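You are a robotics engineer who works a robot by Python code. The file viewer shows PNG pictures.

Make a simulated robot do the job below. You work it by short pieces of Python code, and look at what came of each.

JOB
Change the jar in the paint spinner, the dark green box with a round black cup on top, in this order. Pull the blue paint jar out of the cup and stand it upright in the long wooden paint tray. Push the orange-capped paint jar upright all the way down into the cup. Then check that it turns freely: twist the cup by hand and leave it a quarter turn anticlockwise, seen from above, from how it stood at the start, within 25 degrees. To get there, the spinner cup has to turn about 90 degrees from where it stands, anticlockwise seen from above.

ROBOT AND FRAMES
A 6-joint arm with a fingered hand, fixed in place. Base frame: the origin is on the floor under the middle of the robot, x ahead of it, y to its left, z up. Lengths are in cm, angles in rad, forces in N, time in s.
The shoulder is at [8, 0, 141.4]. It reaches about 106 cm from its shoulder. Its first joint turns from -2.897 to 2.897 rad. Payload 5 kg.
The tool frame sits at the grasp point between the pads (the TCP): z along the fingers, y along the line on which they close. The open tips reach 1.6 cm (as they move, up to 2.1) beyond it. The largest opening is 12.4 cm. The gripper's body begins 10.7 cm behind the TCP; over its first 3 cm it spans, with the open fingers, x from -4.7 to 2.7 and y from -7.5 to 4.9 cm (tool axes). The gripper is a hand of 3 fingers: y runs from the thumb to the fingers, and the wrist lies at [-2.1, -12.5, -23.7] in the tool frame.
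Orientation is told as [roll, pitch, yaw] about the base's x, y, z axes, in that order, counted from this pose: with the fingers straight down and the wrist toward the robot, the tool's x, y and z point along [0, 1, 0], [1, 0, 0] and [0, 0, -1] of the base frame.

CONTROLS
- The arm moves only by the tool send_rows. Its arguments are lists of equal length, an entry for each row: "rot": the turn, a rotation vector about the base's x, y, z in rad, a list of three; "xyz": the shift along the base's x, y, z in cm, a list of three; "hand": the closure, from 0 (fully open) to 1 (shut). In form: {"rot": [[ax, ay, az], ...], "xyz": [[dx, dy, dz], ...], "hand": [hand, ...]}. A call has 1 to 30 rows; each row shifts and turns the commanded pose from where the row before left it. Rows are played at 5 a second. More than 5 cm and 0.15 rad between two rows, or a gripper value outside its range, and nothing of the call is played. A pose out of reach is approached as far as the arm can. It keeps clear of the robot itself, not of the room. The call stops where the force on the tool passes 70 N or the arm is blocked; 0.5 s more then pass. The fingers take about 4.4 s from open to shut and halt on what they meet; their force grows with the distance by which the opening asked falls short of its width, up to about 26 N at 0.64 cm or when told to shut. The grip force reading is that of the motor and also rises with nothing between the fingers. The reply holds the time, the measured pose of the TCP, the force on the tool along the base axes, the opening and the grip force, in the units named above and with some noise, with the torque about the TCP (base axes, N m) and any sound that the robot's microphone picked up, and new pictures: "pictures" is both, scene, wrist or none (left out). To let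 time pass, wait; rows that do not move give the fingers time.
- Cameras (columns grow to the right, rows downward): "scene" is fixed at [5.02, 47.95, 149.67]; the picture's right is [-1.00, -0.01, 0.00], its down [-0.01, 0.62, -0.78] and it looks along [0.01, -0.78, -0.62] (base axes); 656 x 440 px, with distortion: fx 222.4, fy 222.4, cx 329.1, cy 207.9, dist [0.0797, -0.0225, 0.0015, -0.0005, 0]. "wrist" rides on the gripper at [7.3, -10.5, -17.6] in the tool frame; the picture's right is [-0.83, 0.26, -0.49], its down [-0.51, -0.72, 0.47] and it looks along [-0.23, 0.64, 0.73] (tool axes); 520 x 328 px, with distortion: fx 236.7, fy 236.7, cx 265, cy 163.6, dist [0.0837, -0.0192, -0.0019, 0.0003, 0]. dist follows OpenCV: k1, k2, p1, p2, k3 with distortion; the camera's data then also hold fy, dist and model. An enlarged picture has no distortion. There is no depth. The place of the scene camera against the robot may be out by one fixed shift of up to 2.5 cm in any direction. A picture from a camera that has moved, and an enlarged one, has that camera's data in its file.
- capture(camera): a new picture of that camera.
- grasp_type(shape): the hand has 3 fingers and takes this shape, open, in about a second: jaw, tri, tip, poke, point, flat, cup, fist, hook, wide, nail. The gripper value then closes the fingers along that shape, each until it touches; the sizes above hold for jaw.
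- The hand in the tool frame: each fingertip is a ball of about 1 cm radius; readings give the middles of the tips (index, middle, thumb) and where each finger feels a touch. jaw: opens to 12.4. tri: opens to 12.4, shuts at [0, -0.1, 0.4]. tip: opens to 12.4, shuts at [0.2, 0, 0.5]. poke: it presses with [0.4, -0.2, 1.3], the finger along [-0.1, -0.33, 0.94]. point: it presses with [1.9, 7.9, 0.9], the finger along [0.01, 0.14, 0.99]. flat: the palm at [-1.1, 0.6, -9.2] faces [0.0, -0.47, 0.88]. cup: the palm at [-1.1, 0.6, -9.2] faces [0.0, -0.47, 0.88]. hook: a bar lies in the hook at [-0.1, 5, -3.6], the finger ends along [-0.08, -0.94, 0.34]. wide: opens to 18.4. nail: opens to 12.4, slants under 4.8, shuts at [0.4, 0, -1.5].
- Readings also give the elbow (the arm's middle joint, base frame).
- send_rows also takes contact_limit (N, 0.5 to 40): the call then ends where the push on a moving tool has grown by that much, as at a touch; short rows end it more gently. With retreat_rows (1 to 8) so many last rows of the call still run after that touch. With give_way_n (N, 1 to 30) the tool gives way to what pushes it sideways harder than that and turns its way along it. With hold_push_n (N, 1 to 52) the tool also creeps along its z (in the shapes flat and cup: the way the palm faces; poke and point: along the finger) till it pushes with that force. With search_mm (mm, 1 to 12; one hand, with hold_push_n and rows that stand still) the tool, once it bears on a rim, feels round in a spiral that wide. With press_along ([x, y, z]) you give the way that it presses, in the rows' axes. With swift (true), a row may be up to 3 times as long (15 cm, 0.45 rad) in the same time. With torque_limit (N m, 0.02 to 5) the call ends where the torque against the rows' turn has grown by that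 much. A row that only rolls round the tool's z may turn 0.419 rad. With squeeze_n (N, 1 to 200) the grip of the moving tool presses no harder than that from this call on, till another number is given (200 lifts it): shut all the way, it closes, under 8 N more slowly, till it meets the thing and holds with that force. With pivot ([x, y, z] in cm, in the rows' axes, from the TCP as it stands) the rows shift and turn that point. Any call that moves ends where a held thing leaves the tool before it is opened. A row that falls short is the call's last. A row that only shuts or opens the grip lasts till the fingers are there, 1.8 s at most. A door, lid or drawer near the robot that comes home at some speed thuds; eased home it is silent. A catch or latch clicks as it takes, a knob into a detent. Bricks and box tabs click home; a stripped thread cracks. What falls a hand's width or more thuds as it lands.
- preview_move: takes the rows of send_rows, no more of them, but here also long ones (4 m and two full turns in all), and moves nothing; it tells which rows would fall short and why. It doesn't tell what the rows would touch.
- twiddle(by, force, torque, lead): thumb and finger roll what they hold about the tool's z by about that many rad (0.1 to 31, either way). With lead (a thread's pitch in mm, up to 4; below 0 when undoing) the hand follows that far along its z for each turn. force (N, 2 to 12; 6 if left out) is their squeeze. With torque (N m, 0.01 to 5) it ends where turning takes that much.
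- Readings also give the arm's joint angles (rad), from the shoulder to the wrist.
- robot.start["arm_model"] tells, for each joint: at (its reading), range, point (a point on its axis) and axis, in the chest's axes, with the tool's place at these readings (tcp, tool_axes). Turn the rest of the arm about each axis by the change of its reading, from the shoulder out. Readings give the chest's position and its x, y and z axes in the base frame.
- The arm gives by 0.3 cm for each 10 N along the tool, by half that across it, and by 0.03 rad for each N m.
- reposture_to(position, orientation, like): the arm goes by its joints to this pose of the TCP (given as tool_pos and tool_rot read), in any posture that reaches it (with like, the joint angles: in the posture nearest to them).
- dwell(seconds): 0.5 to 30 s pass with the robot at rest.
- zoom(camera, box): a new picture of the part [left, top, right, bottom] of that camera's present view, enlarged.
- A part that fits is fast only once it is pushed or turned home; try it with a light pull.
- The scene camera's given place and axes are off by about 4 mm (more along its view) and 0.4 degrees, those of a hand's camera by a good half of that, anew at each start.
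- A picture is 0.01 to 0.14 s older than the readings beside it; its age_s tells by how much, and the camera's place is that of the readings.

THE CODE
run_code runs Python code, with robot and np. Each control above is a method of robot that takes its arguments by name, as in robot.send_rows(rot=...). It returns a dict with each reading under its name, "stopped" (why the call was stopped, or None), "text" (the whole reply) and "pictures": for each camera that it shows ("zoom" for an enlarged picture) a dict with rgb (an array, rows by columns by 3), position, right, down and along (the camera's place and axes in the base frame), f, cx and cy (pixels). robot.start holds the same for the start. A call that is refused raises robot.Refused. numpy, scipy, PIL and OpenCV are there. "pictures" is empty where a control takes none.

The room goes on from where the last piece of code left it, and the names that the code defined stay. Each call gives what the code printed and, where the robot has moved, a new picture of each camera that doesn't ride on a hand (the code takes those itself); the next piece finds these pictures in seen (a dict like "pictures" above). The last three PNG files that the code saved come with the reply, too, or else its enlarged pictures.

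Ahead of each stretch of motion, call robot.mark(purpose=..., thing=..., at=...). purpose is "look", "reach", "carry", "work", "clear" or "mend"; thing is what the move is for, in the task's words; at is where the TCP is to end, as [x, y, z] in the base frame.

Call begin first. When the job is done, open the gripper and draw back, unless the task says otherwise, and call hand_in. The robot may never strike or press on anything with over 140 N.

Request:
begin()

```text
The code runs in /workdir/runs/start0.
time: 0.0
tool_pos: [54.06, -51.37, 112.19]
tool_rot: [0.0, -0.001, 0.0]
force: [-0.5, -0.1, 0.1]
ft_torque: [0.0, 0.04, 0.04]
gripper_width: 12.38
gripper_force: 0.0
shape: jaw
fingertips: [[0.98, 7.1, 0.33], [-1.6, 7.2, 0.45], [0.02, -7.18, 0.27]]
joint angles: [1.011, 0.796, 0.0, 1.478, 0.559, -1.848, -0.737]
elbow: [25.11, -27.42, 115.18]
chest position: [-0.01, -0.02, 141.37]
chest axes: [[1.0, 0.0, 0.0], [0.0, 1.0, 0.0001], [0.0, -0.0001, 1.0]]
at 0 s; pictures: scene
```

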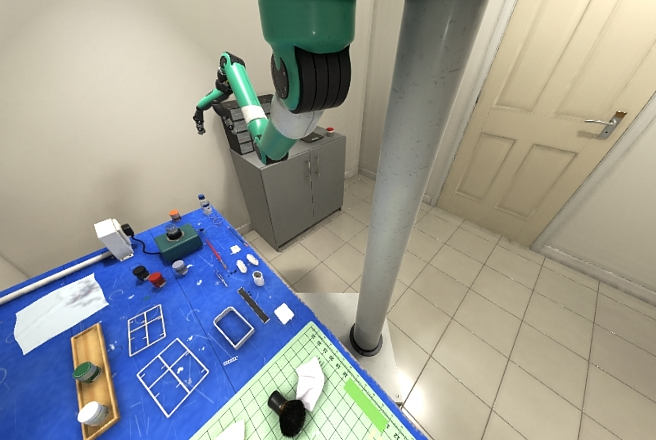

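```python
print(robot.start.keys())
for k,v in robot.start.items():
    if k!='pictures': print(k,v)
p=robot.start['pictures']['scene']
print({k:v for k,v in p.items() if k!='rgb'})
from PIL import Image
z=robot.zoom(camera='scene',box=[120,185,240,305])
print(z['text'])
z2=robot.zoom(camera='scene',box=[40,300,200,440])
w=robot.capture(camera='wrist')
print({k:v for k,v in w['pictures']['wrist'].items() if k!='rgb'})
Image.fromarray(z['pictures']['zoom']['rgb']).save('a.png')
Image.fromarray(z2['pictures']['zoom']['rgb']).save('b.png')
Image.fromarray(w['pictures']['wrist']['rgb']).save('c.png')
print({k:v for k,v in z['pictures']['zoom'].items() if k!='rgb'})
```

```text
dict_keys(['stopped', 'text', 'time', 'tool_pos', 'tool_rot', 'force', 'ft_torque', 'gripper_width', 'gripper_force', 'shape', 'fingertips', 'joint angles', 'elbow', 'chest position', 'chest axes', 'pictures', 'arm_model'])
stopped None
text time: 0.0
tool_pos: [54.06, -51.37, 112.19]
tool_rot: [0.0, -0.001, 0.0]
force: [-0.5, -0.1, 0.1]
ft_torque: [0.0, 0.04, 0.04]
gripper_width: 12.38
gripper_force: 0.0
shape: jaw
fingertips: [[0.98, 7.1, 0.33], [-1.6, 7.2, 0.45], [0.02, -7.18, 0.27]]
joint angles: [1.011, 0.796, 0.0, 1.478, 0.559, -1.848, -0.737]
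elbow: [25.11, -27.42, 115.18]
chest position: [-0.01, -0.02, 141.37]
chest axes: [[1.0, 0.0, 0.0], [0.0, 1.0, 0.0001], [0.0, -0.0001, 1.0]]
time 0.0
tool_pos [54.06, -51.37, 112.19]
tool_rot [0.0, -0.001, 0.0]
force [-0.5, -0.1, 0.1]
ft_torque [0.0, 0.04, 0.04]
gripper_width 12.38
gripper_force 0.0
shape jaw
fingertips [[0.98, 7.1, 0.33], [-1.6, 7.2, 0.45], [0.02, -7.18, 0.27]]
joint angles [1.011, 0.796, 0.0, 1.478, 0.559, -1.848, -0.737]
elbow [25.11, -27.42, 115.18]
chest position [-0.01, -0.02, 141.37]
chest axes [[1.0, 0.0, 0.0], [0.0, 1.0, 0.0001], [0.0, -0.0001, 1.0]]
arm_model {'at': [1.01089, 0.79622, 0.0, 1.47864, 0.55868, -1.84743, -0.73618], 'range': [[-2.86234, 2.86234], [-1.15192, 2.16421], [0.0, 0.0], [0.03491, 2.56563], [-2.86234, 2.86234], [-2.00713, 0.95993], [-3.00197, 3.00197]], 'point': [[8.0, 0.01, 10.69], [8.0, 0.01, 0.02], [12.72, -7.53, -8.69], [25.22, -27.47, -26.18], [31.35, -37.25, -21.57], [41.48, -53.41, -5.38], [45.69, -53.41, -10.97]], 'axis': [[0.0, -0.0001, -1.0], [-0.8473, -0.5311, 0.0], [0.0, 0.0, 0.0], [-0.8473, -0.5311, 0.0], [0.4048, -0.6459, 0.6473], [-0.5363, -0.741, -0.404], [0.6018, -0.0001, -0.7986]], 'slides': [False, False, False, False, False, False, False], 'tcp': [53.96, -51.28, -29.12], 'tool_axes': [[0.0, 1.0, -0.0001], [1.0, 0.0, 0.0], [0.0, -0.0001, -1.0]]}
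{'position': array([  5.02,  47.95, 149.67]), 'right': array([-1.    , -0.0085,  0.    ]), 'down': array([-0.0053,  0.6225, -0.7826]), 'along': array([ 0.0067, -0.7826, -0.6225]), 'f': 222.4, 'cx': 329.1, 'cy': 207.9, 'fy': 222.4, 'dist': array([ 0.0797, -0.0225,  0.0015, -0.0005,  0.    ]), 'model': 'radial', 'age_s': 0.072}
3.78 times; it has an f, cx and cy of its own
{'position': array([ 43.39, -44.13, 129.72]), 'right': array([ 0.2624, -0.8303,  0.4916]), 'down': array([-0.7211, -0.5073, -0.4719]), 'along': array([ 0.6412, -0.2306, -0.7319]), 'f': 236.7, 'cx': 265.0, 'cy': 163.6, 'fy': 236.7, 'dist': array([ 0.0837, -0.0192, -0.0019,  0.0003,  0.    ]), 'model': 'radial', 'age_s': 0.053}
{'position': array([  5.02,  47.95, 149.67]), 'right': array([-1.    , -0.0085,  0.    ]), 'down': array([-0.0053,  0.6225, -0.7826]), 'along': array([ 0.0067, -0.7826, -0.6225]), 'f': 841.5, 'cx': 868.8, 'cy': 85.8, 'age_s': 0.072}
at 0 s; pictures: a.png, b.png, c.png
```

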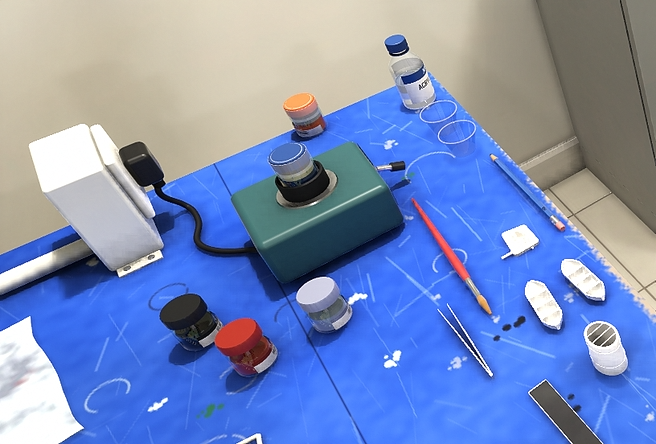

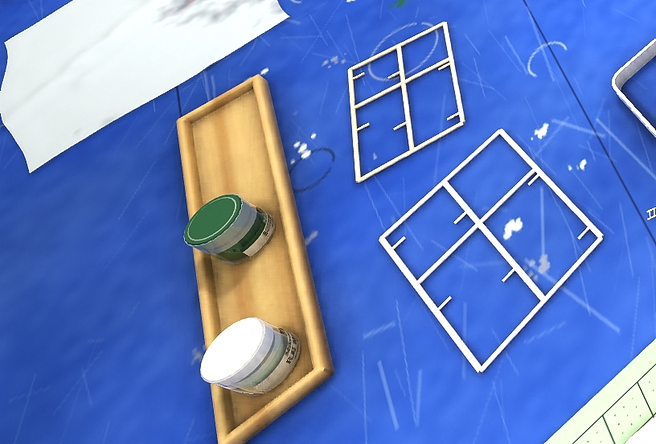

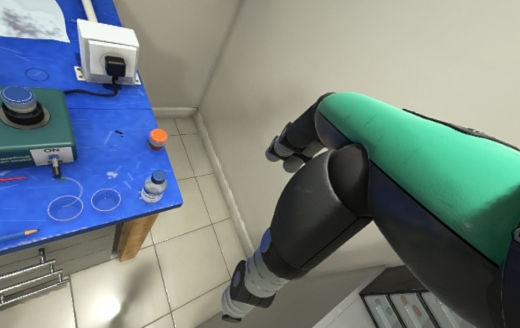

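```python
def Z(cam,box,name=None):
    z=robot.zoom(camera=cam,box=box)['pictures']['zoom']
    if name: Image.fromarray(z['rgb']).save(name)
    return z
s1=Z('scene',[150,202,216,250],'a.png')
w1=Z('wrist',[0,70,100,180],'b.png')
w2=Z('wrist',[110,115,200,205],'c.png')
for z in (s1,w1,w2): print(z['rgb'].shape,z['f'],z['cx'],z['cy'])
w0=w['pictures']['wrist']
```

```text
(444, 656, 3) 2099.4 1662.7 55.2
(327, 520, 3) 734.4 792.1 277.4
(327, 520, 3) 868.8 654.2 176.4
at 0 s; pictures: a.png, b.png, c.png
```

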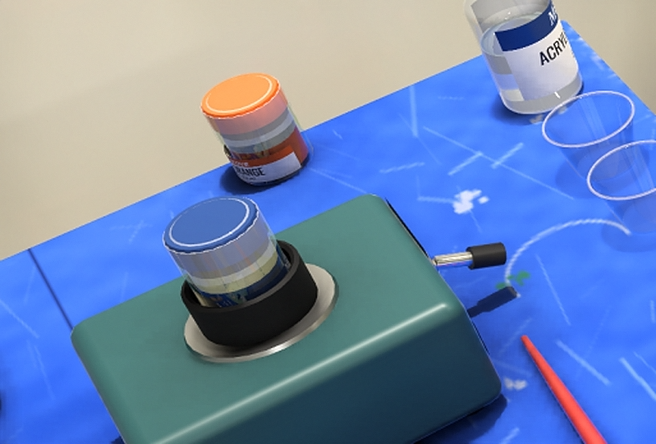

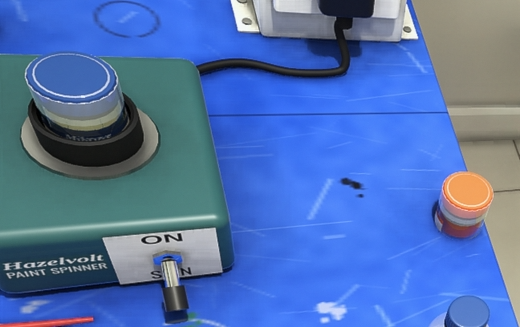

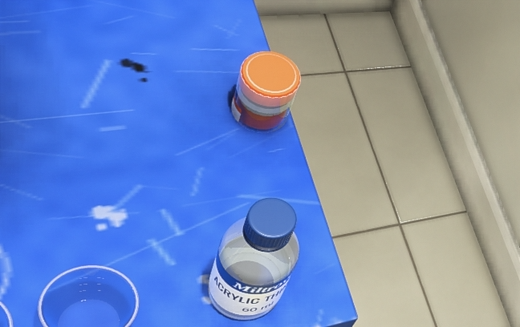

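```python
import cv2
def ray(p,u,v):
    if 'dist' in p and p.get('dist') is not None:
        K=np.array([[p['f'],0,p['cx']],[0,p.get('fy',p['f']),p['cy']],[0,0,1]])
        x,y=cv2.undistortPoints(np.array([[[u,v]]],float),K,np.array(p['dist']))[0,0]
    else:
        x,y=(u-p['cx'])/p['f'],(v-p['cy'])/p['f']
    d=x*np.array(p['right'])+y*np.array(p['down'])+np.array(p['along'])
    return np.array(p['position'],float),d/np.linalg.norm(d)
def tri(*rs):
    A=np.zeros((3,3));b=np.zeros(3)
    for o,d in rs:
        M=np.eye(3)-np.outer(d,d);A+=M;b+=M@o
    x=np.linalg.solve(A,b)
    return x,[np.round((np.eye(3)-np.outer(d,d))@(x-o),2) for o,d in rs]
def onz(p,u,v,z):
    o,d=ray(p,u,v);return o+d*(z-o[2])/d[2]
def proj(p,X):
    X=np.atleast_2d(X)-np.array(p['position'])
    c=np.stack([X@np.array(p['right']),X@np.array(p['down']),X@np.array(p['along'])],1)
    K=np.array([[p['f'],0,p['cx']],[0,p.get('fy',p['f']),p['cy']],[0,0,1]])
    return cv2.projectPoints(c,np.zeros(3),np.zeros(3),K,np.array(p.get('dist',np.zeros(5)),float))[0][:,0]
np.set_printoptions(precision=2,suppress=True)
print('blue',tri(ray(s1,210.5,224),ray(w1,72,76)))
print('orange',tri(ray(s1,240,94),ray(w2,270,74)))
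print('switch',tri(ray(s1,505,254),ray(w1,177,316)))
print('ring',tri(ray(s1,260,315),ray(w1,90,137)))
print('table corner',tri(ray(s1,562,21),ray(w2,356,318)))
zs=z1=robot.zoom(camera='scene',box=[120,185,240,305])['pictures']['zoom']
print('bottle',tri(ray(zs,395,40),ray(w2,271,217)))
```

```text
blue (array([ 66.14, -16.4 ,  88.72]), [array([-0.55, -0.15, -0.39]), array([0.55, 0.15, 0.39])])
orange (array([ 77.  , -33.34,  81.73]), [array([-0.56, -0.15, -0.42]), array([0.56, 0.15, 0.42])])
switch (array([ 60.71, -24.83,  79.07]), [array([-0.6 , -0.2 , -0.27]), array([0.6 , 0.2 , 0.27])])
ring (array([ 66.13, -16.27,  83.47]), [array([-0.58, -0.17, -0.38]), array([0.58, 0.17, 0.38])])
table corner (array([ 67.29, -45.47,  77.31]), [array([-0.55, -0.18, -0.24]), array([0.55, 0.18, 0.24])])
bottle (array([ 65.5 , -39.05,  87.35]), [array([-0.51, -0.16, -0.28]), array([0.51, 0.16, 0.28])])
at 0 s; pictures: 008_zoom.png
```

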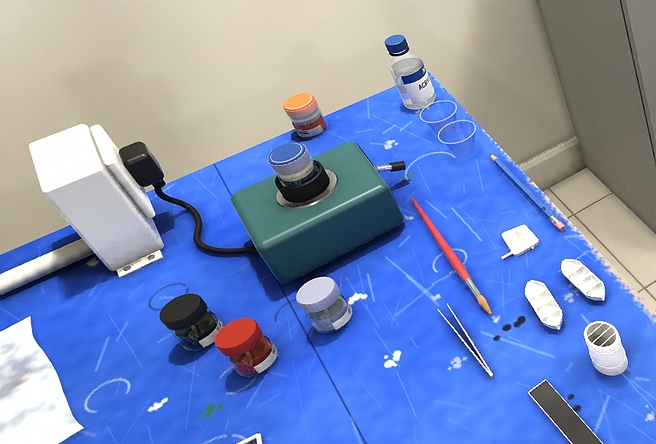

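```python
zt=z2['pictures']['zoom']
for n,(u,v) in dict(a=(178,120),b=(262,75),c=(333,372),d=(222,444)).items(): print('tray',n,onz(zt,u,v,78.5))
print('green',onz(zt,212,219,81.5),'white',onz(zt,233,350,81.5))
for n,(u,v) in dict(black=(182,308),red=(238,334),grey=(317,292)).items(): print(n,onz(zs,u,v,81.5))
print('sock',tri(ray(zs,30,143),ray(w0,82,21)),tri(ray(zs,46,168),ray(w0,80,39)))
from scipy.spatial.transform import Rotation as Rot
from scipy.optimize import least_squares
am=robot.start['arm_model']
chest=np.array([0,0,141.37])
def fk(q,pts=False):
    R=np.eye(3);t=np.zeros(3);P=[]
    for i in range(7):
        a=np.array(am['axis'][i]);p=np.array(am['point'][i])
        P.append(R@p+t+chest)
        if np.linalg.norm(a)<.5: continue
        Ri=Rot.from_rotvec(a/np.linalg.norm(a)*(q[i]-am['at'][i])).as_matrix()
        t=t+R@(p-Ri@p);R=R@Ri
    pos=R@np.array(am['tcp'])+t+chest;Rt=R@np.array(am['tool_axes']).T
    return (pos,Rt,np.array(P)) if pts else (pos,Rt)
R0=np.array([[0,1,0],[1,0,0],[0,0,-1.]]).T
def Rtool(rpy): return Rot.from_euler('xyz',rpy).as_matrix()@R0
idx=[0,1,3,4,5,6]
lo=np.array([am['range'][i][0] for i in idx]);hi=np.array([am['range'][i][1] for i in idx])
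def ik(pos,R,q0):
    def f(x):
        q=np.zeros(7);q[idx]=x;p,Rt=fk(q)
        return np.r_[p-pos,30*Rot.from_matrix(Rt@R.T).as_rotvec()]
    s=least_squares(f,np.clip(np.array(q0)[idx],lo+1e-4,hi-1e-4),bounds=(lo,hi))
    q=np.zeros(7);q[idx]=s.x
    return q,np.linalg.norm(s.fun)
q0=np.array(am['at'])
for name,P in dict(cup=[66,-16.4,85],orange=[77,-33.3,80],tray=[74,14,81]).items():
    for yaw in range(-90,121,15):
        q,e=ik(np.array(P),Rtool([0,0,np.radians(yaw)]),q0)
        print(name,yaw,q,round(e,2))
```

```text
tray a [78.71 18.46 78.5 ]
tray b [74.22 14.35 78.5 ]
tray c [52.57 35.66 78.5 ]
tray d [57.58 39.47 78.5 ]
green [66.53 27.09 81.5 ] white [58.46 35.06 81.5 ]
black [72.56 -2.31 81.5 ]
red [65.31  0.61 81.5 ]
grey [60.37 -4.33 81.5 ]
sock (array([ 85.63, -12.3 ,  92.51]), [array([-1.5 , -0.35, -1.85]), array([1.5 , 0.35, 1.85])]) (array([ 85.2 , -12.08,  89.2 ]), [array([-1.91, -0.51, -2.16]), array([1.91, 0.51, 2.16])])
cup -90 [ 0.07  0.39  0.    1.41 -0.65 -1.71  1.38] 0.0
cup -75 [ 0.09  0.31  0.    1.52 -0.6  -1.58  1.13] 0.0
cup -60 [ 0.13  0.25  0.    1.61 -0.5  -1.44  0.87] 0.0
cup -45 [ 0.19  0.2   0.    1.67 -0.36 -1.33  0.59] 0.0
cup -30 [ 0.25  0.18  0.    1.7  -0.17 -1.26  0.27] 0.0
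cup -15 [ 0.32  0.19  0.    1.69  0.04 -1.23 -0.06] 0.0
cup 0 [ 0.39  0.22  0.    1.65  0.24 -1.27 -0.39] 0.0
cup 15 [ 0.44  0.27  0.    1.58  0.41 -1.35 -0.69] 0.0
cup 30 [ 0.47  0.34  0.    1.48  0.53 -1.45 -0.96] 0.0
cup 45 [ 0.49  0.42  0.    1.36  0.61 -1.56 -1.21] 0.0
cup 60 [ 0.49  0.51  0.    1.22  0.65 -1.67 -1.45] 0.0
cup 75 [ 0.47  0.6   0.    1.06  0.64 -1.77 -1.69] 0.0
cup 90 [ 0.45  0.7   0.    0.88  0.6  -1.84 -1.93] 0.0
cup 105 [ 0.42  0.81  0.    0.68  0.52 -1.89 -2.18] 0.0
cup 120 [ 0.38  0.94  0.    0.43  0.4  -1.87 -2.45] 0.0
orange -90 [ 0.3   0.98  0.    0.2  -0.71 -1.07  1.58] 0.67
orange -75 [ 0.33  0.78  0.    0.6  -0.61 -1.07  1.19] 0.0
orange -60 [ 0.37  0.68  0.    0.79 -0.47 -0.99  0.84] 0.0
orange -45 [ 0.42  0.63  0.    0.87 -0.28 -0.91  0.47] 0.0
orange -30 [ 0.47  0.63  0.    0.88 -0.04 -0.86  0.07] 0.0
orange -15 [ 0.52  0.66  0.    0.82  0.2  -0.86 -0.34] 0.0
orange 0 [ 0.56  0.74  0.    0.67  0.42 -0.89 -0.74] 0.0
orange 15 [ 0.59  0.98  0.    0.2   0.66 -0.83 -1.22] 0.1
orange 30 [ 0.6   0.99  0.    0.2   0.7  -0.96 -1.47] 2.24
orange 45 [ 0.61  1.    0.    0.2   0.7  -1.09 -1.68] 4.46
orange 60 [ 0.6   1.02  0.    0.2   0.66 -1.2  -1.87] 6.63
orange 75 [ 0.59  1.03  0.    0.2   0.61 -1.31 -2.06] 8.66
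orange 90 [ 0.57  1.05  0.    0.2   0.53 -1.4  -2.25] 10.44
orange 105 [ 0.54  1.06  0.    0.2   0.43 -1.48 -2.45] 11.88
orange 120 [ 0.51  1.07  0.    0.2   0.32 -1.55 -2.65] 12.91
tray -90 [-0.39  0.89  0.    0.42 -0.59 -1.58  2.04] 0.0
tray -75 [-0.4   0.69  0.    0.79 -0.64 -1.58  1.73] 0.0
tray -60 [-0.39  0.57  0.    1.   -0.64 -1.49  1.46] 0.0
tray -45 [-0.37  0.48  0.    1.15 -0.59 -1.37  1.19] 0.0
tray -30 [-0.33  0.41  0.    1.26 -0.5  -1.25  0.91] 0.0
tray -15 [-0.28  0.36  0.    1.33 -0.35 -1.15  0.59] 0.0
tray 0 [-0.22  0.35  0.    1.36 -0.15 -1.08  0.25] 0.0
tray 15 [-0.16  0.36  0.    1.35  0.07 -1.06 -0.12] 0.0
tray 30 [-0.1   0.39  0.    1.29  0.28 -1.1  -0.47] 0.0
tray 45 [-0.06  0.46  0.    1.19  0.45 -1.17 -0.8 ] 0.0
tray 60 [-0.03  0.54  0.    1.05  0.56 -1.27 -1.1 ] 0.0
tray 75 [-0.02  0.65  0.    0.86  0.63 -1.36 -1.38] 0.0
tray 90 [-0.02  0.81  0.    0.57  0.66 -1.4  -1.67] 0.0
tray 105 [-0.04  1.    0.    0.2   0.64 -1.38 -1.97] 1.13
tray 120 [-0.06  1.01  0.    0.2   0.57 -1.48 -2.16] 3.05
at 0 s; pictures: none, as the robot has not moved
```

```python
last=robot.start
hand=0.0
def show(r):
    print({k:r[k] for k in ('stopped','time','tool_pos','tool_rot','force','ft_torque','gripper_width','gripper_force','fingertips') if k in r})
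    for k in r:
        if k not in ('stopped','time','tool_pos','tool_rot','force','ft_torque','gripper_width','gripper_force','fingertips','text','pictures','shape','chest position','chest axes','elbow'): print('  ',k,r[k])
def prof(n):
    t=np.linspace(0,1,n+1)
    ramp=min(0.5,3.0/n)
    tt=np.linspace(0,1,1001);v=np.clip(np.minimum(tt,1-tt)/ramp,0,1);v=0.5-0.5*np.cos(np.pi*v)
    s=np.cumsum(v);s=(s-s[0])/(s[-1]-s[0])
    return np.interp(t,tt,s)
def plan(pts,rpy=None,h=None,v=3.5,wv=0.11,nmin=2,hspan=(0,1)):
    p0=np.array(last['tool_pos'],float)
    pts=np.vstack([p0,np.atleast_2d(np.array(pts,float))])
    P=pts
    if len(pts)>2:
        out=[pts[0]]
        for i in range(1,len(pts)-1):
            a,b,c=pts[i-1],pts[i],pts[i+1]
            la,lc=np.linalg.norm(a-b),np.linalg.norm(c-b)
            A=b+(a-b)/la*min(la*.5,6);C=b+(c-b)/lc*min(lc*.5,6)
            for t in np.linspace(0,1,20): out.append((1-t)**2*A+2*t*(1-t)*b+t*t*C)
        out.append(pts[-1]);P=np.array(out)
    L=np.r_[0,np.cumsum(np.linalg.norm(np.diff(P,axis=0),axis=1)+1e-9)]
    rv=np.zeros(3) if rpy is None else (Rot.from_euler('xyz',rpy)*Rot.from_euler('xyz',last['tool_rot']).inv()).as_rotvec()
    n=nmin
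    while True:
        s=prof(n);m=np.diff(s).max()
        if m*L[-1]<=v and m*np.linalg.norm(rv)<=wv: break
        n+=1
    X=np.stack([np.interp(s*L[-1],L,P[:,k]) for k in range(3)],1)
    h=hand if h is None else h
    hs=hand+(h-hand)*np.clip((np.linspace(0,1,n+1)[1:]-hspan[0])/(hspan[1]-hspan[0]),0,1)
    return dict(rot=(np.diff(s)[:,None]*rv).tolist(),xyz=np.diff(X,axis=0).tolist(),hand=np.clip(hs,0,1).tolist())
def send(rows,**kw):
    global last,hand
    r=robot.send_rows(**rows,**kw);last=r;hand=rows['hand'][-1];show(r);return r
rows=plan([66,-16.3,96],[0,0,0],0.35,hspan=(0.1,0.9))
print(len(rows['hand']),robot.preview_move(**rows)['text'])
robot.mark(purpose='reach',thing='blue paint jar',at=[66,-16.3,88])
r=send(rows)
wA=robot.capture(camera='wrist')['pictures']['wrist']
Image.fromarray(wA['rgb']).save('a.png')
c=proj(wA,[66.1,-16.4,86])[0];print(c)
wA1=Z('wrist',[int(c[0]-48),int(c[1]-35),int(c[0]+48),int(c[1]+35)],'b.png')
```

```text
15 every row is in reach
fingertips at the last pose, as now bent (base frame): [[73.0, -15.3, 95.6], [73.1, -17.8, 95.5], [58.7, -16.2, 95.8]]
{'stopped': None, 'time': 3.4, 'tool_pos': [65.82, -16.24, 96.03], 'tool_rot': [0.0, 0.001, 0.0], 'force': [-0.2, 0.9, -0.1], 'ft_torque': [-0.03, 0.05, 0.02], 'gripper_width': 8.02, 'gripper_force': 0.2, 'fingertips': [[0.77, 4.99, 0.5], [-1.55, 4.97, 0.56], [-0.04, -5.17, 0.38]]}
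   joint angles [0.384, 0.3, 0.0, 1.855, 0.227, -1.546, -0.318]
   joints allow a turn about the tool's z of [1.745, -1.222]
[226.39 237.42]
at 3 s; pictures: scene, a.png, b.png
```

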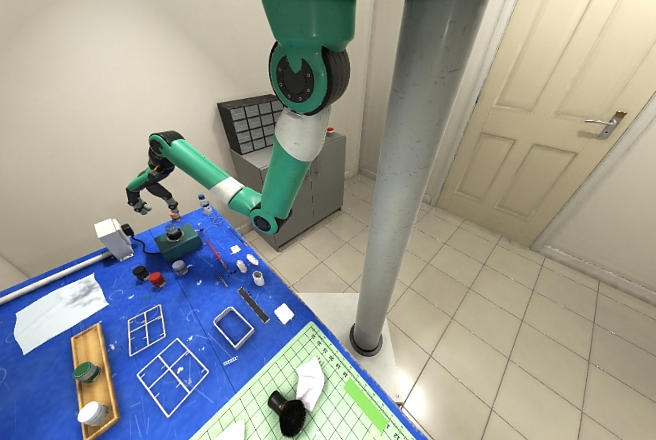

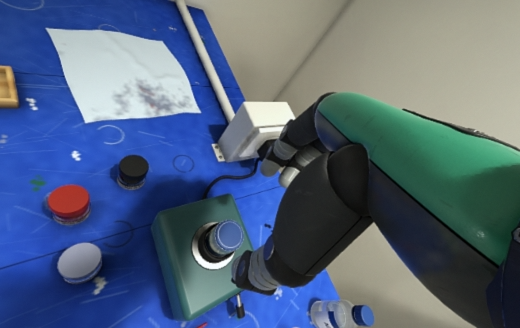

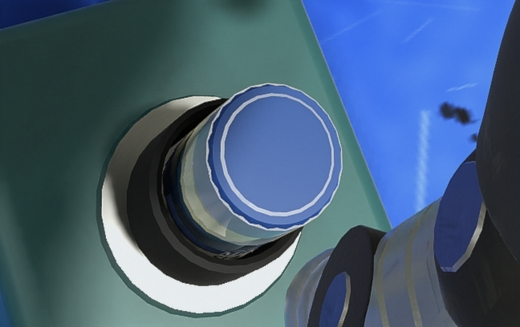

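```python
print('blue',tri(ray(wA1,277,154),ray(w1,72,76)))
print('ring',tri(ray(wA1,203,205),ray(w1,90,137)))
print('spot',tri(ray(wA1,447,110),ray(w2,127,63)))
wA2=Z('wrist',[205,270,385,328],'a.png')
wA3=Z('wrist',[0,50,170,290],'b.png')
sA=Z('scene',[110,165,210,245],'c.png')
```

```text
blue (array([ 65.88, -16.18,  87.78]), [array([ 0.01, -0.  ,  0.  ]), array([-0.01,  0.  , -0.  ])])
ring (array([ 65.76, -16.17,  82.63]), [array([ 0.01, -0.  ,  0.  ]), array([-0.01,  0.  , -0.  ])])
spot (array([ 75.41, -25.28,  75.92]), [array([-0.02,  0.  , -0.01]), array([ 0.02, -0.  ,  0.01])])
at 3 s; pictures: a.png, b.png, c.png
```

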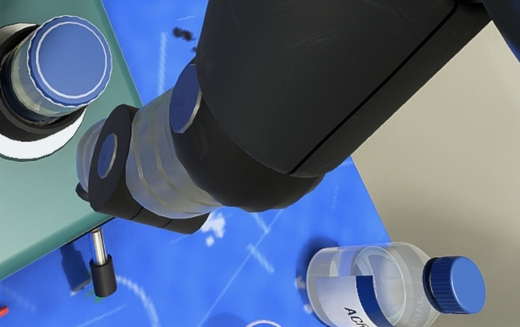

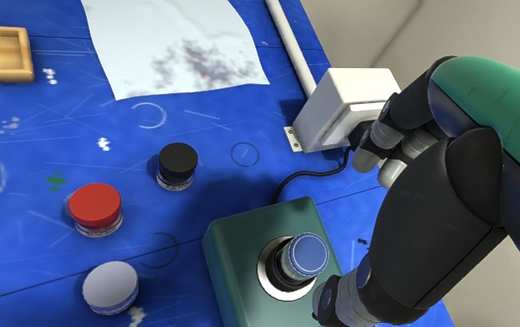

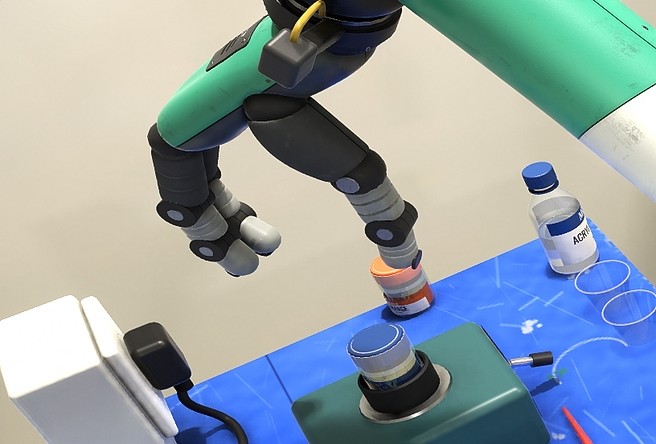

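```python
pairs=[(ray(s1,210.5,224),tri(ray(wA1,277,154),ray(w1,72,76))[0]),
(ray(s1,260,315),tri(ray(wA1,203,205),ray(w1,90,137))[0]),
(ray(zs,395,40),tri(ray(wA2,466,286),ray(w2,271,217))[0]),
(ray(zs,211,411),onz(wA3,55,181,75.95)),
(ray(zs,158,404),onz(wA3,104,144,75.95)),
(ray(zt,264,71),onz(wA3,47,71,75.95)),
]
A=np.zeros((3,3));b=np.zeros(3)
for (o,d),X in pairs:
    M=np.eye(3)-np.outer(d,d);A+=M;b+=M@(X-o)
sh=np.linalg.solve(A+0.01*np.eye(3),b);print(sh)
for (o,d),X in pairs: print(X,(np.eye(3)-np.outer(d,d))@(X-o-sh))
def S(p):
    q=dict(p);q['position']=np.array(p['position'])+sh;return q
def circ(c,r,z,n=90):
    t=np.linspace(0,2*np.pi,n);return np.c_[c[0]+r*np.cos(t),c[1]+r*np.sin(t),np.full(n,z)]
def over(p,curves,name=None,k=2,gamma=0.6):
    im=(255*(p['rgb']/255.)**gamma).astype(np.uint8)
    im=cv2.resize(im,None,fx=k,fy=k,interpolation=cv2.INTER_CUBIC)
    for C in curves:
        for u,v in proj(p,C): cv2.circle(im,(int(round((u+.5)*k-.5)),int(round((v+.5)*k-.5))),1,(255,0,0),-1)
    if name: Image.fromarray(im).save(name)
    return im
cc=[65.82,-16.18]
cur=[circ(cc,1.75,87.8),circ(cc,1.75,86.4),circ(cc,2.2,84.6),circ(cc,2.85,82.6)]
over(wA1,cur,'a.png');over(w1,cur,'b.png')
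O=tri(ray(S(s1),240,94),ray(w2,270,74));print(O)
oc=O[0]
over(S(s1),cur+[circ(oc,1.75,oc[2]),circ(oc,1.75,75.95)],'c.png');
```

```text
[-1.5   0.92 -0.42]
[ 65.88 -16.18  87.78] [-0.12 -0.   -0.12]
[ 65.76 -16.17  82.63] [-0.21 -0.21  0.  ]
[ 65.47 -39.09  86.04] [ 0.05  0.2  -0.23]
[65.91  5.95 75.95] [-0.07 -0.39  0.17]
[71.23  5.4  75.95] [-0.14 -0.33  0.06]
[75.49 14.54 75.95] [0.48 0.73 0.11]
(array([ 76.92, -33.34,  80.79]), [array([-0.08, -0.02, -0.06]), array([0.08, 0.02, 0.06])])
at 3 s; pictures: a.png, b.png, c.png
```

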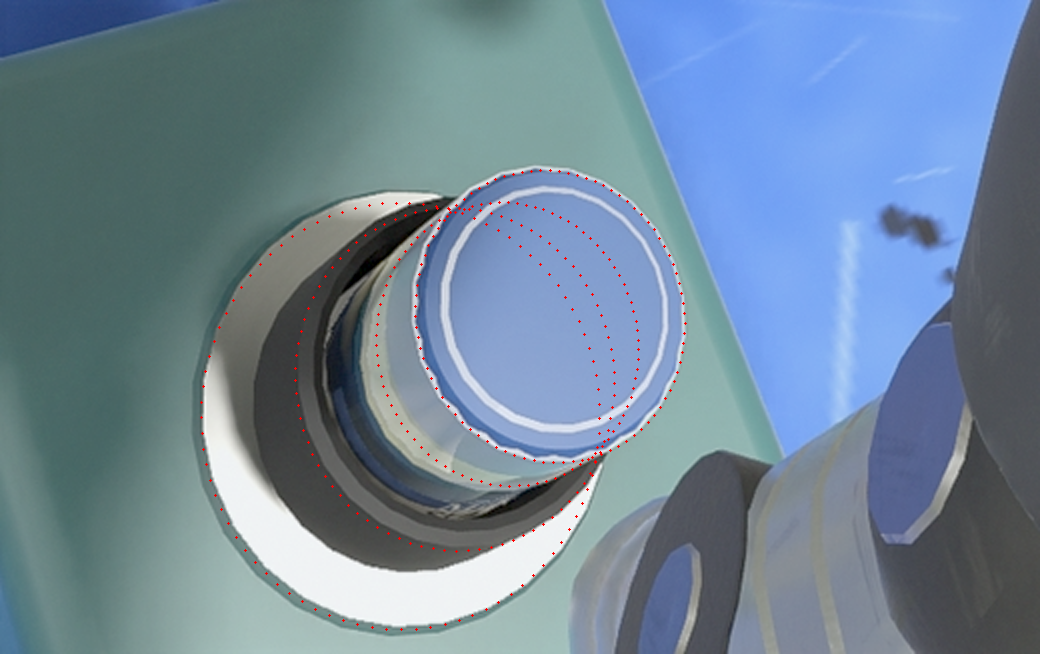

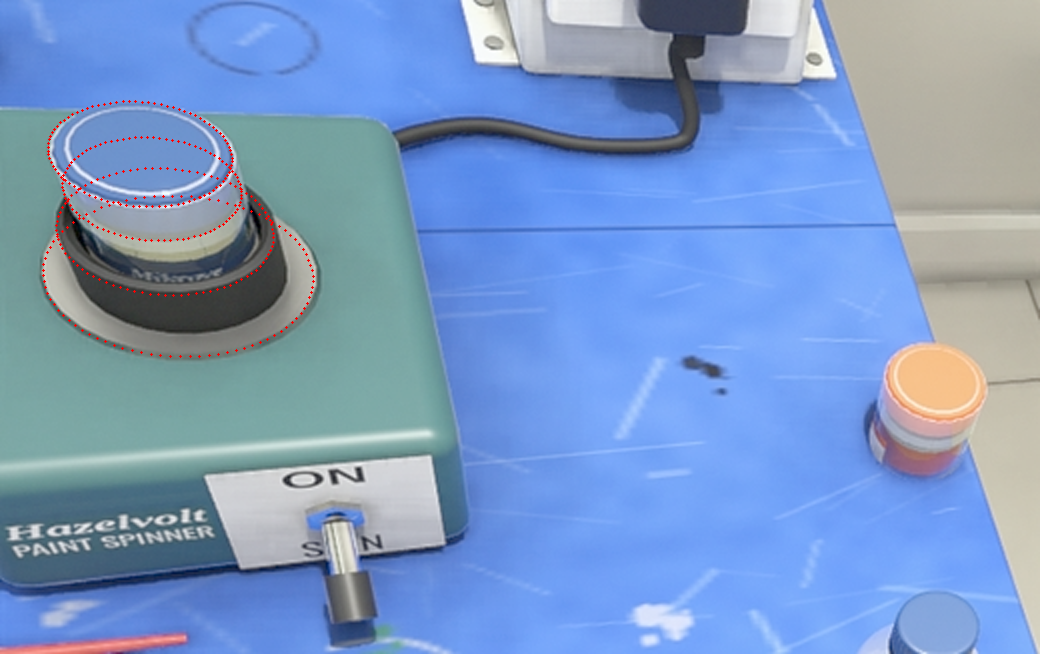

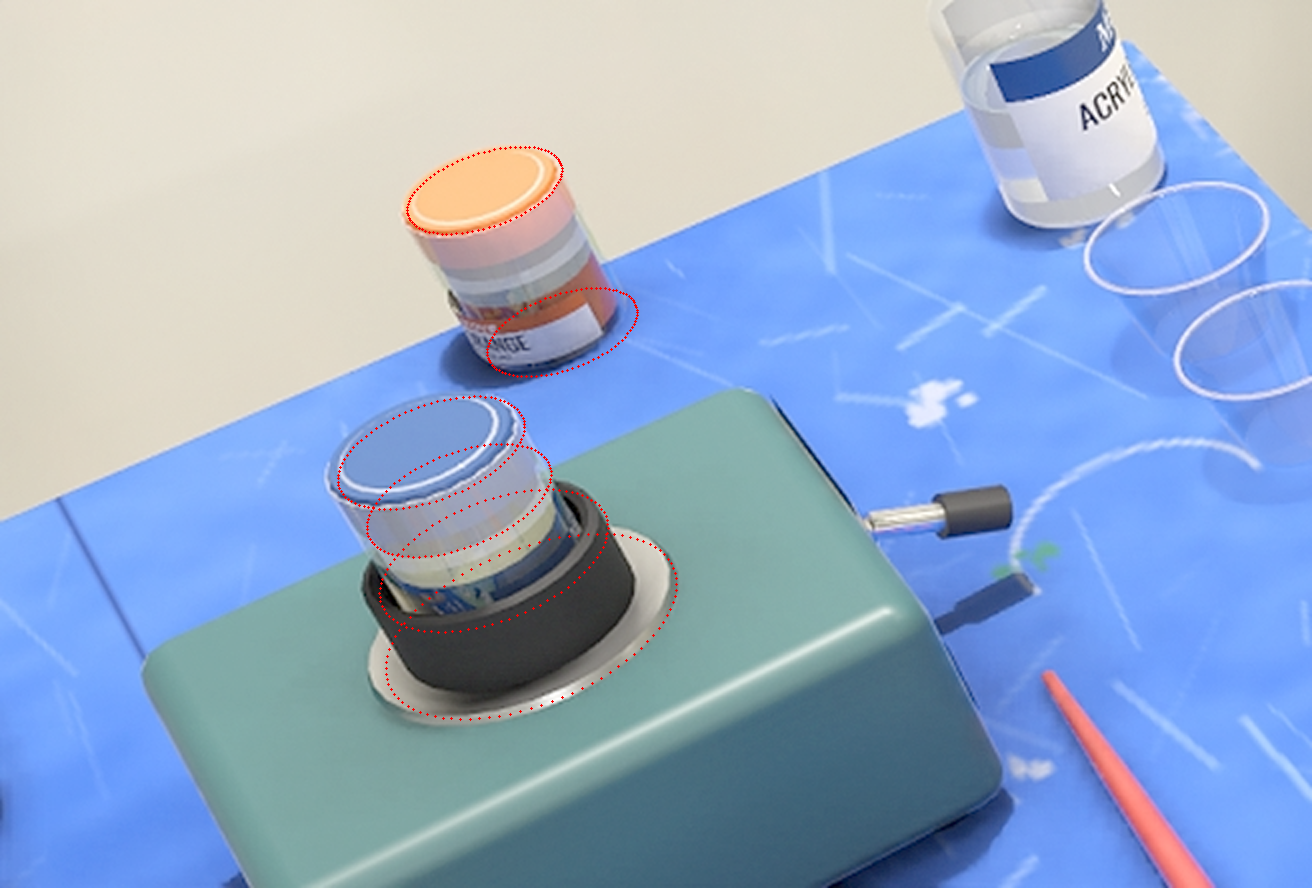

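```python
robot.mark(purpose='reach',thing='blue paint jar',at=[65.82,-15.88,87.2])
r=send(plan([65.82,-15.88,87.2],[0,0,0],0.58,v=2.2),contact_limit=8)
wB=robot.capture(camera='wrist')['pictures']['wrist']
def ZW(X,hw=60,name=None):
    p=robot.capture(camera='wrist')['pictures']['wrist']
    c=proj(p,X)[0]
    b=[int(max(0,c[0]-hw)),int(max(0,c[1]-hw*.63)),int(min(520,c[0]+hw)),int(min(328,c[1]+hw*.63))]
    return Z('wrist',b,name)
wB1=ZW([65.8,-16.2,86],70)
over(wB1,cur,'a.png')
sB=Z('scene',[145,205,205,250],'b.png')
```

```text
{'stopped': None, 'time': 7.7, 'tool_pos': [65.9, -15.91, 87.21], 'tool_rot': [0.0, -0.001, 0.0], 'force': [-0.7, -0.6, -0.5], 'ft_torque': [-0.02, 0.0, -0.03], 'gripper_width': 5.16, 'gripper_force': 0.1, 'fingertips': [[0.76, 3.49, 0.49], [-1.63, 3.57, 0.47], [0.01, -3.65, 0.44]]}
   joint angles [0.377, 0.222, 0.0, 1.707, 0.23, -1.325, -0.363]
   joints allow a turn about the tool's z of [2.094, -2.618]
at 8 s; pictures: scene, a.png, b.png
```

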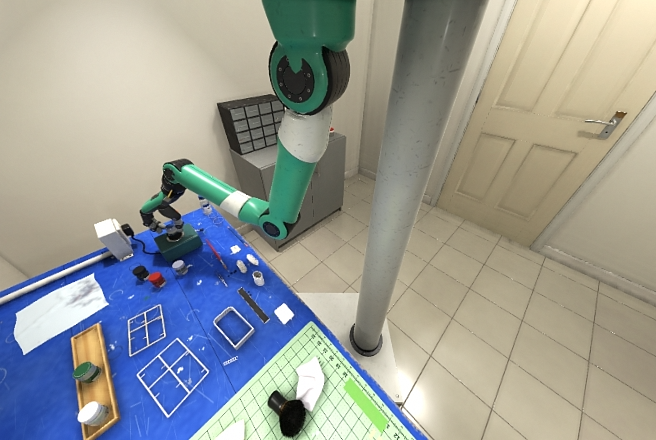

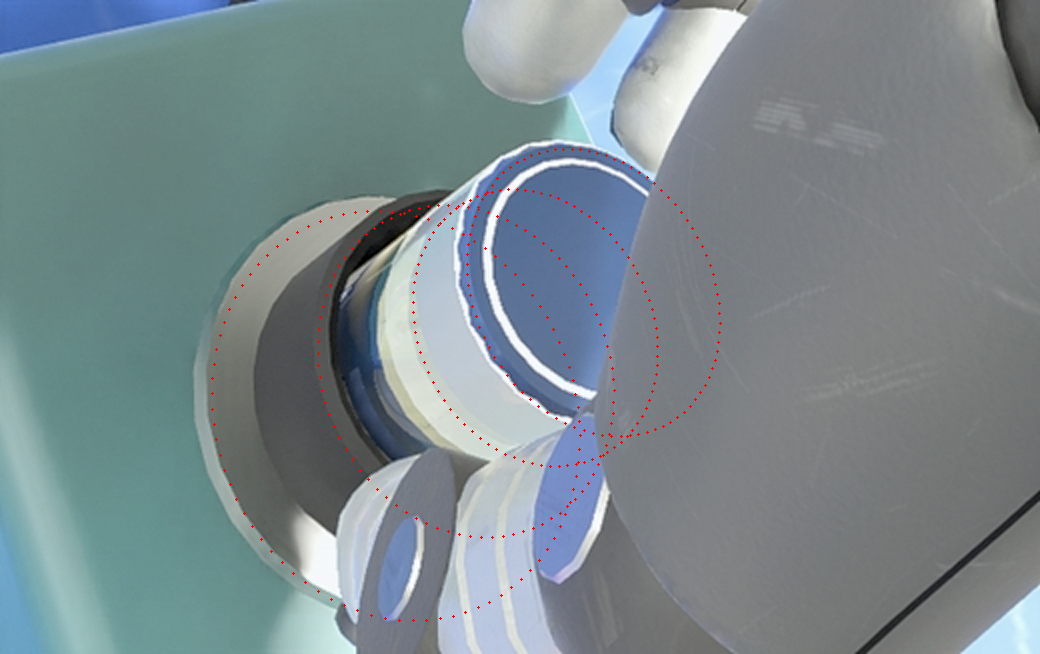

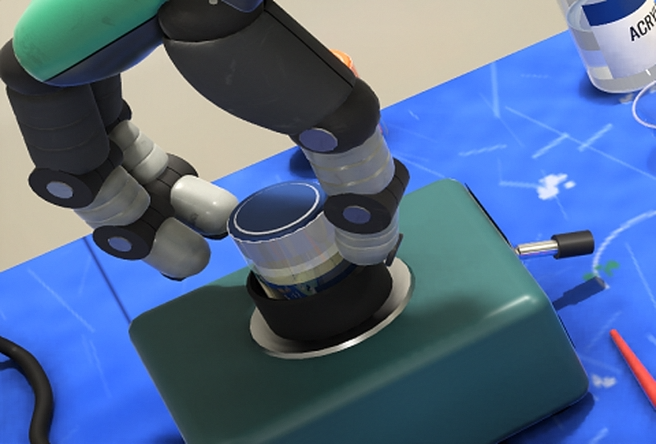

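```python
def still(hs): return dict(rot=[[0,0,0]]*len(hs),xyz=[[0,0,0]]*len(hs),hand=list(hs))
r=send(still([1.0,1.0,1.0]),squeeze_n=20)
print(r['text'])
wC1=ZW([65.8,-16.2,86],70)
over(wC1,cur,'a.png')
sC=Z('scene',[145,205,205,250],'b.png')
```

```text
{'stopped': None, 'time': 9.7, 'tool_pos': [65.9, -15.92, 87.21], 'tool_rot': [0.0, -0.001, 0.0], 'force': [-0.9, 0.4, 0.1], 'ft_torque': [0.02, -0.01, 0.01], 'gripper_width': 2.55, 'gripper_force': 13.9, 'fingertips': [[0.83, 2.01, 0.48], [-1.48, 2.16, 0.46], [0.06, -2.45, 0.24]]}
   mean force [-0.11, 0.19, 0.22]
   touch [[0.56, 1.35, 0.52], [-1.05, 1.62, 0.56], [0.11, -1.73, 0.4]]
   joint angles [0.377, 0.222, 0.0, 1.707, 0.23, -1.323, -0.363]
   joints allow a turn about the tool's z of [2.094, -2.618]
time: 9.7
tool_pos: [65.9, -15.92, 87.21]
tool_rot: [0.0, -0.001, 0.0]
force: [-0.9, 0.4, 0.1]
mean force: [-0.11, 0.19, 0.22]
ft_torque: [0.02, -0.01, 0.01]
gripper_width: 2.55
gripper_force: 13.9
shape: jaw
fingertips: [[0.83, 2.01, 0.48], [-1.48, 2.16, 0.46], [0.06, -2.45, 0.24]]
touch: [[0.56, 1.35, 0.52], [-1.05, 1.62, 0.56], [0.11, -1.73, 0.4]]
joint angles: [0.377, 0.222, 0.0, 1.707, 0.23, -1.323, -0.363]
elbow: [20.34, -4.85, 101.93]
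joints allow a turn about the tool's z of: [2.094, -2.618]
chest position: [-0.01, -0.01, 141.37]
chest axes: [[1.0, 0.0, 0.0], [0.0, 1.0, 0.0], [0.0, 0.0, 1.0]]
at 10 s; pictures: scene, a.png, b.png
```

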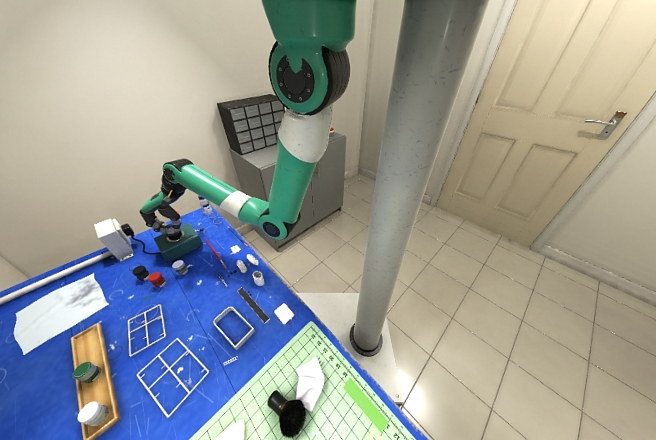

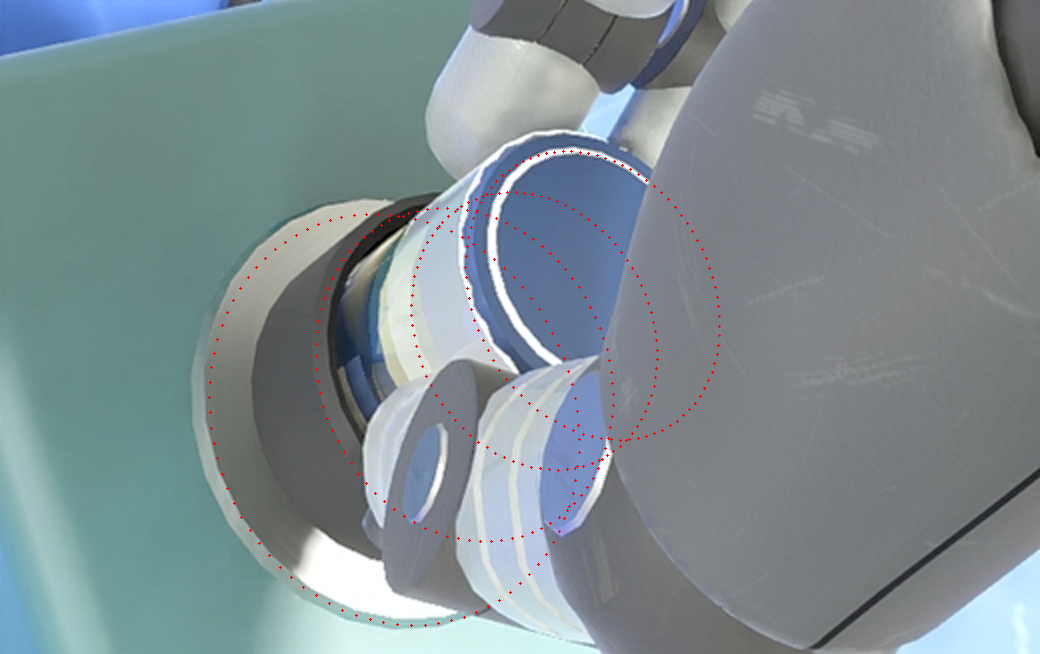

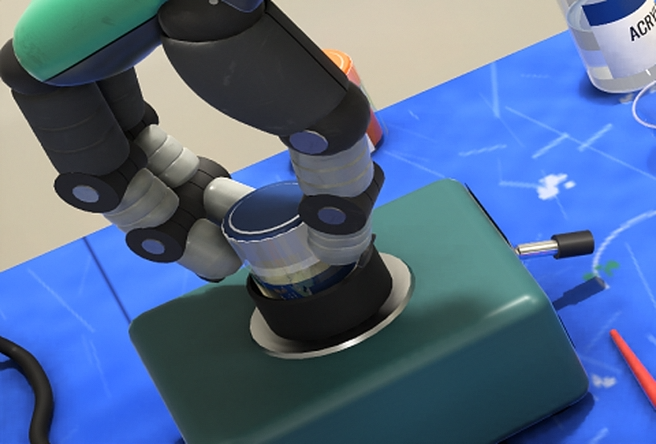

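```python
robot.mark(purpose='work',thing='blue paint jar',at=[65.9,-15.92,92.5])
r=send(plan([65.9,-15.92,92.5],None,1.0,v=0.9),contact_limit=20)
print(r.get('touch'))
wD1=ZW([65.8,-16.2,87],70)
over(wD1,[],'a.png')
sD=Z('scene',[140,195,205,250],'b.png')
wD2=ZW([65.8,-16.2,84],40)
over(wD2,[],'c.png',gamma=0.45);
wD=robot.capture(camera='wrist')['pictures']['wrist']
```

```text
{'stopped': None, 'time': 12.4, 'tool_pos': [65.87, -15.9, 92.45], 'tool_rot': [0.0, -0.001, 0.0], 'force': [0.2, -0.6, -0.6], 'ft_torque': [-0.03, 0.01, 0.02], 'gripper_width': 2.57, 'gripper_force': 19.7, 'fingertips': [[0.8, 2.0, 0.42], [-1.64, 2.11, 0.43], [0.06, -2.45, 0.24]]}
   touch [[0.47, 1.4, 0.38], [-1.19, 1.45, 0.37], [0.0, -1.66, 0.27]]
   joint angles [0.379, 0.262, 0.0, 1.801, 0.225, -1.456, -0.333]
   joints allow a turn about the tool's z of [1.745, -1.571]
[[0.47, 1.4, 0.38], [-1.19, 1.45, 0.37], [0.0, -1.66, 0.27]]
at 12 s; pictures: scene, a.png, b.png, c.png
```

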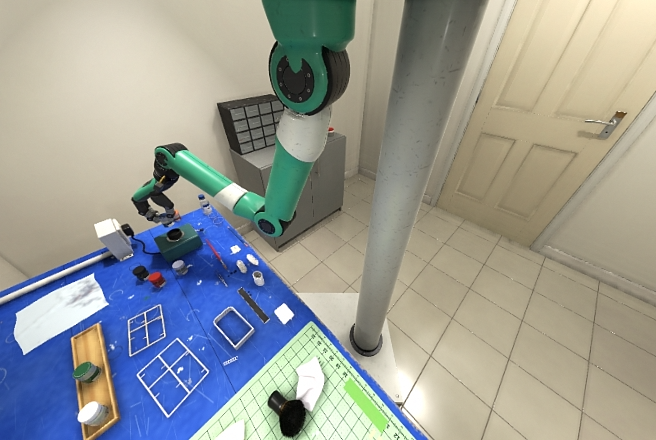

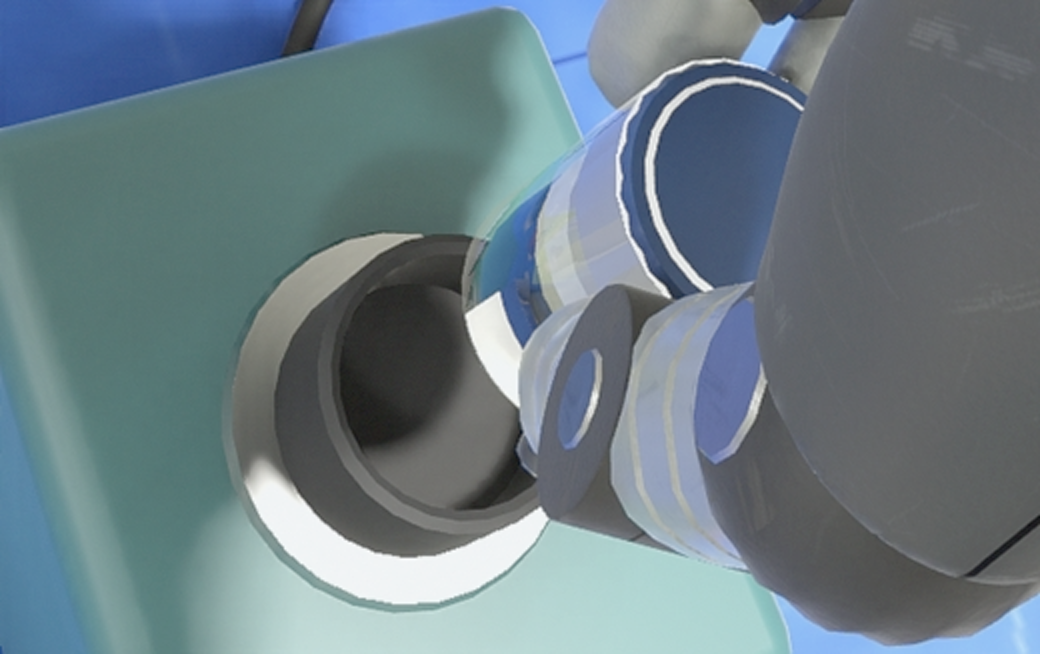

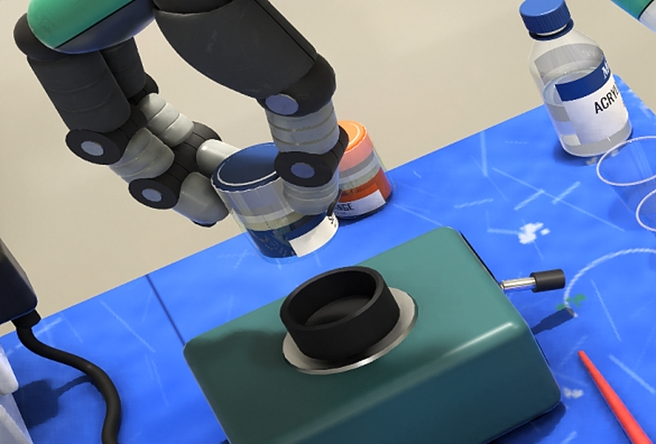

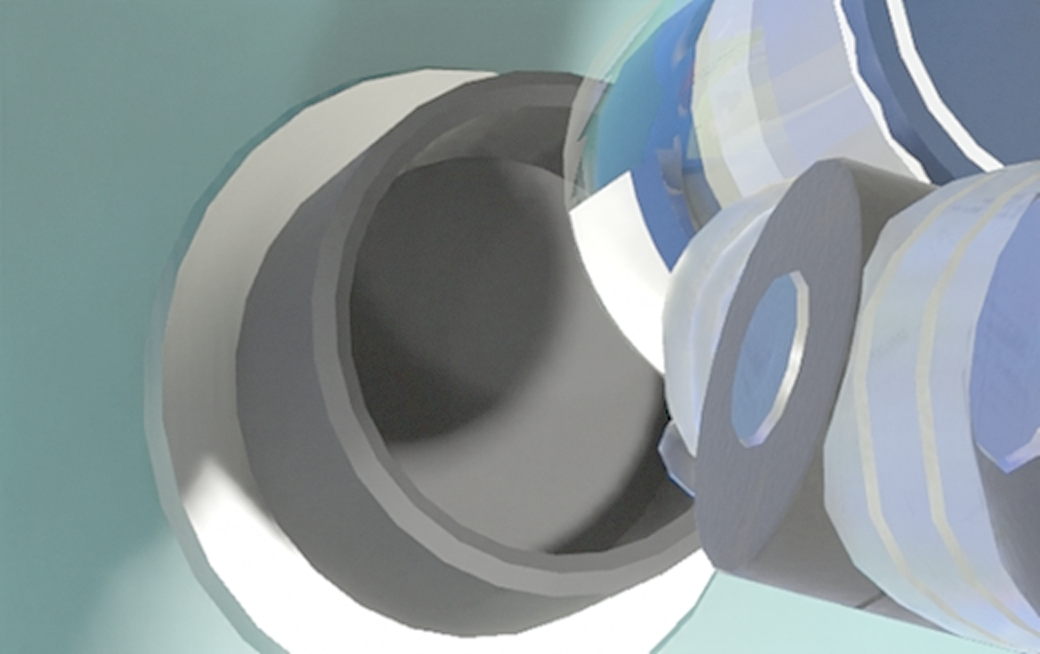

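```python
obs=[(s1,210.5,224),(s1,260,315),(zs,395,40),(zs,211,411),(zs,158,404),(zt,264,71)]
Xs=[x for _,x in pairs]
def S_(p,x):
    q=dict(p);Rm=Rot.from_rotvec(x[3:]).as_matrix()
    q['position']=np.array(p['position'])+x[:3]
    for k in('right','down','along'): q[k]=Rm@np.array(p[k])
    return q
wt=[8,8,4,2,2,1]
def f(x):
    e=[]
    for (p,u,v),X,w_ in zip(obs,Xs,wt):
        o,d=ray(S_(p,x),u,v);e+=list(w_*(np.eye(3)-np.outer(d,d))@(X-o))
    return np.r_[e,x[:3]/1.5,x[3:]/0.007]
sx=least_squares(f,np.zeros(6)).x;print(sx[:3],np.degrees(sx[3:]),f(sx))
S=lambda p:S_(p,sx)
sD2=Z('scene',[158,210,182,232])
over(sD2,[],'a.png')
wD3=ZW([65.8,-16.2,91],45)
over(wD3,[],'b.png')
wD4=Z('wrist',[0,30,110,130],'c.png')
```

```text
[-0.67 -0.09 -1.03] [ 0.09  0.15 -0.01] [ 0.21  0.55 -0.37 -0.6  -0.91  0.33  0.4   0.39 -0.16  0.16 -0.05  0.16
  0.1   0.09  0.04  0.69  1.22  0.09 -0.44 -0.06 -0.69  0.23  0.37 -0.03]
at 12 s; pictures: a.png, b.png, c.png
```

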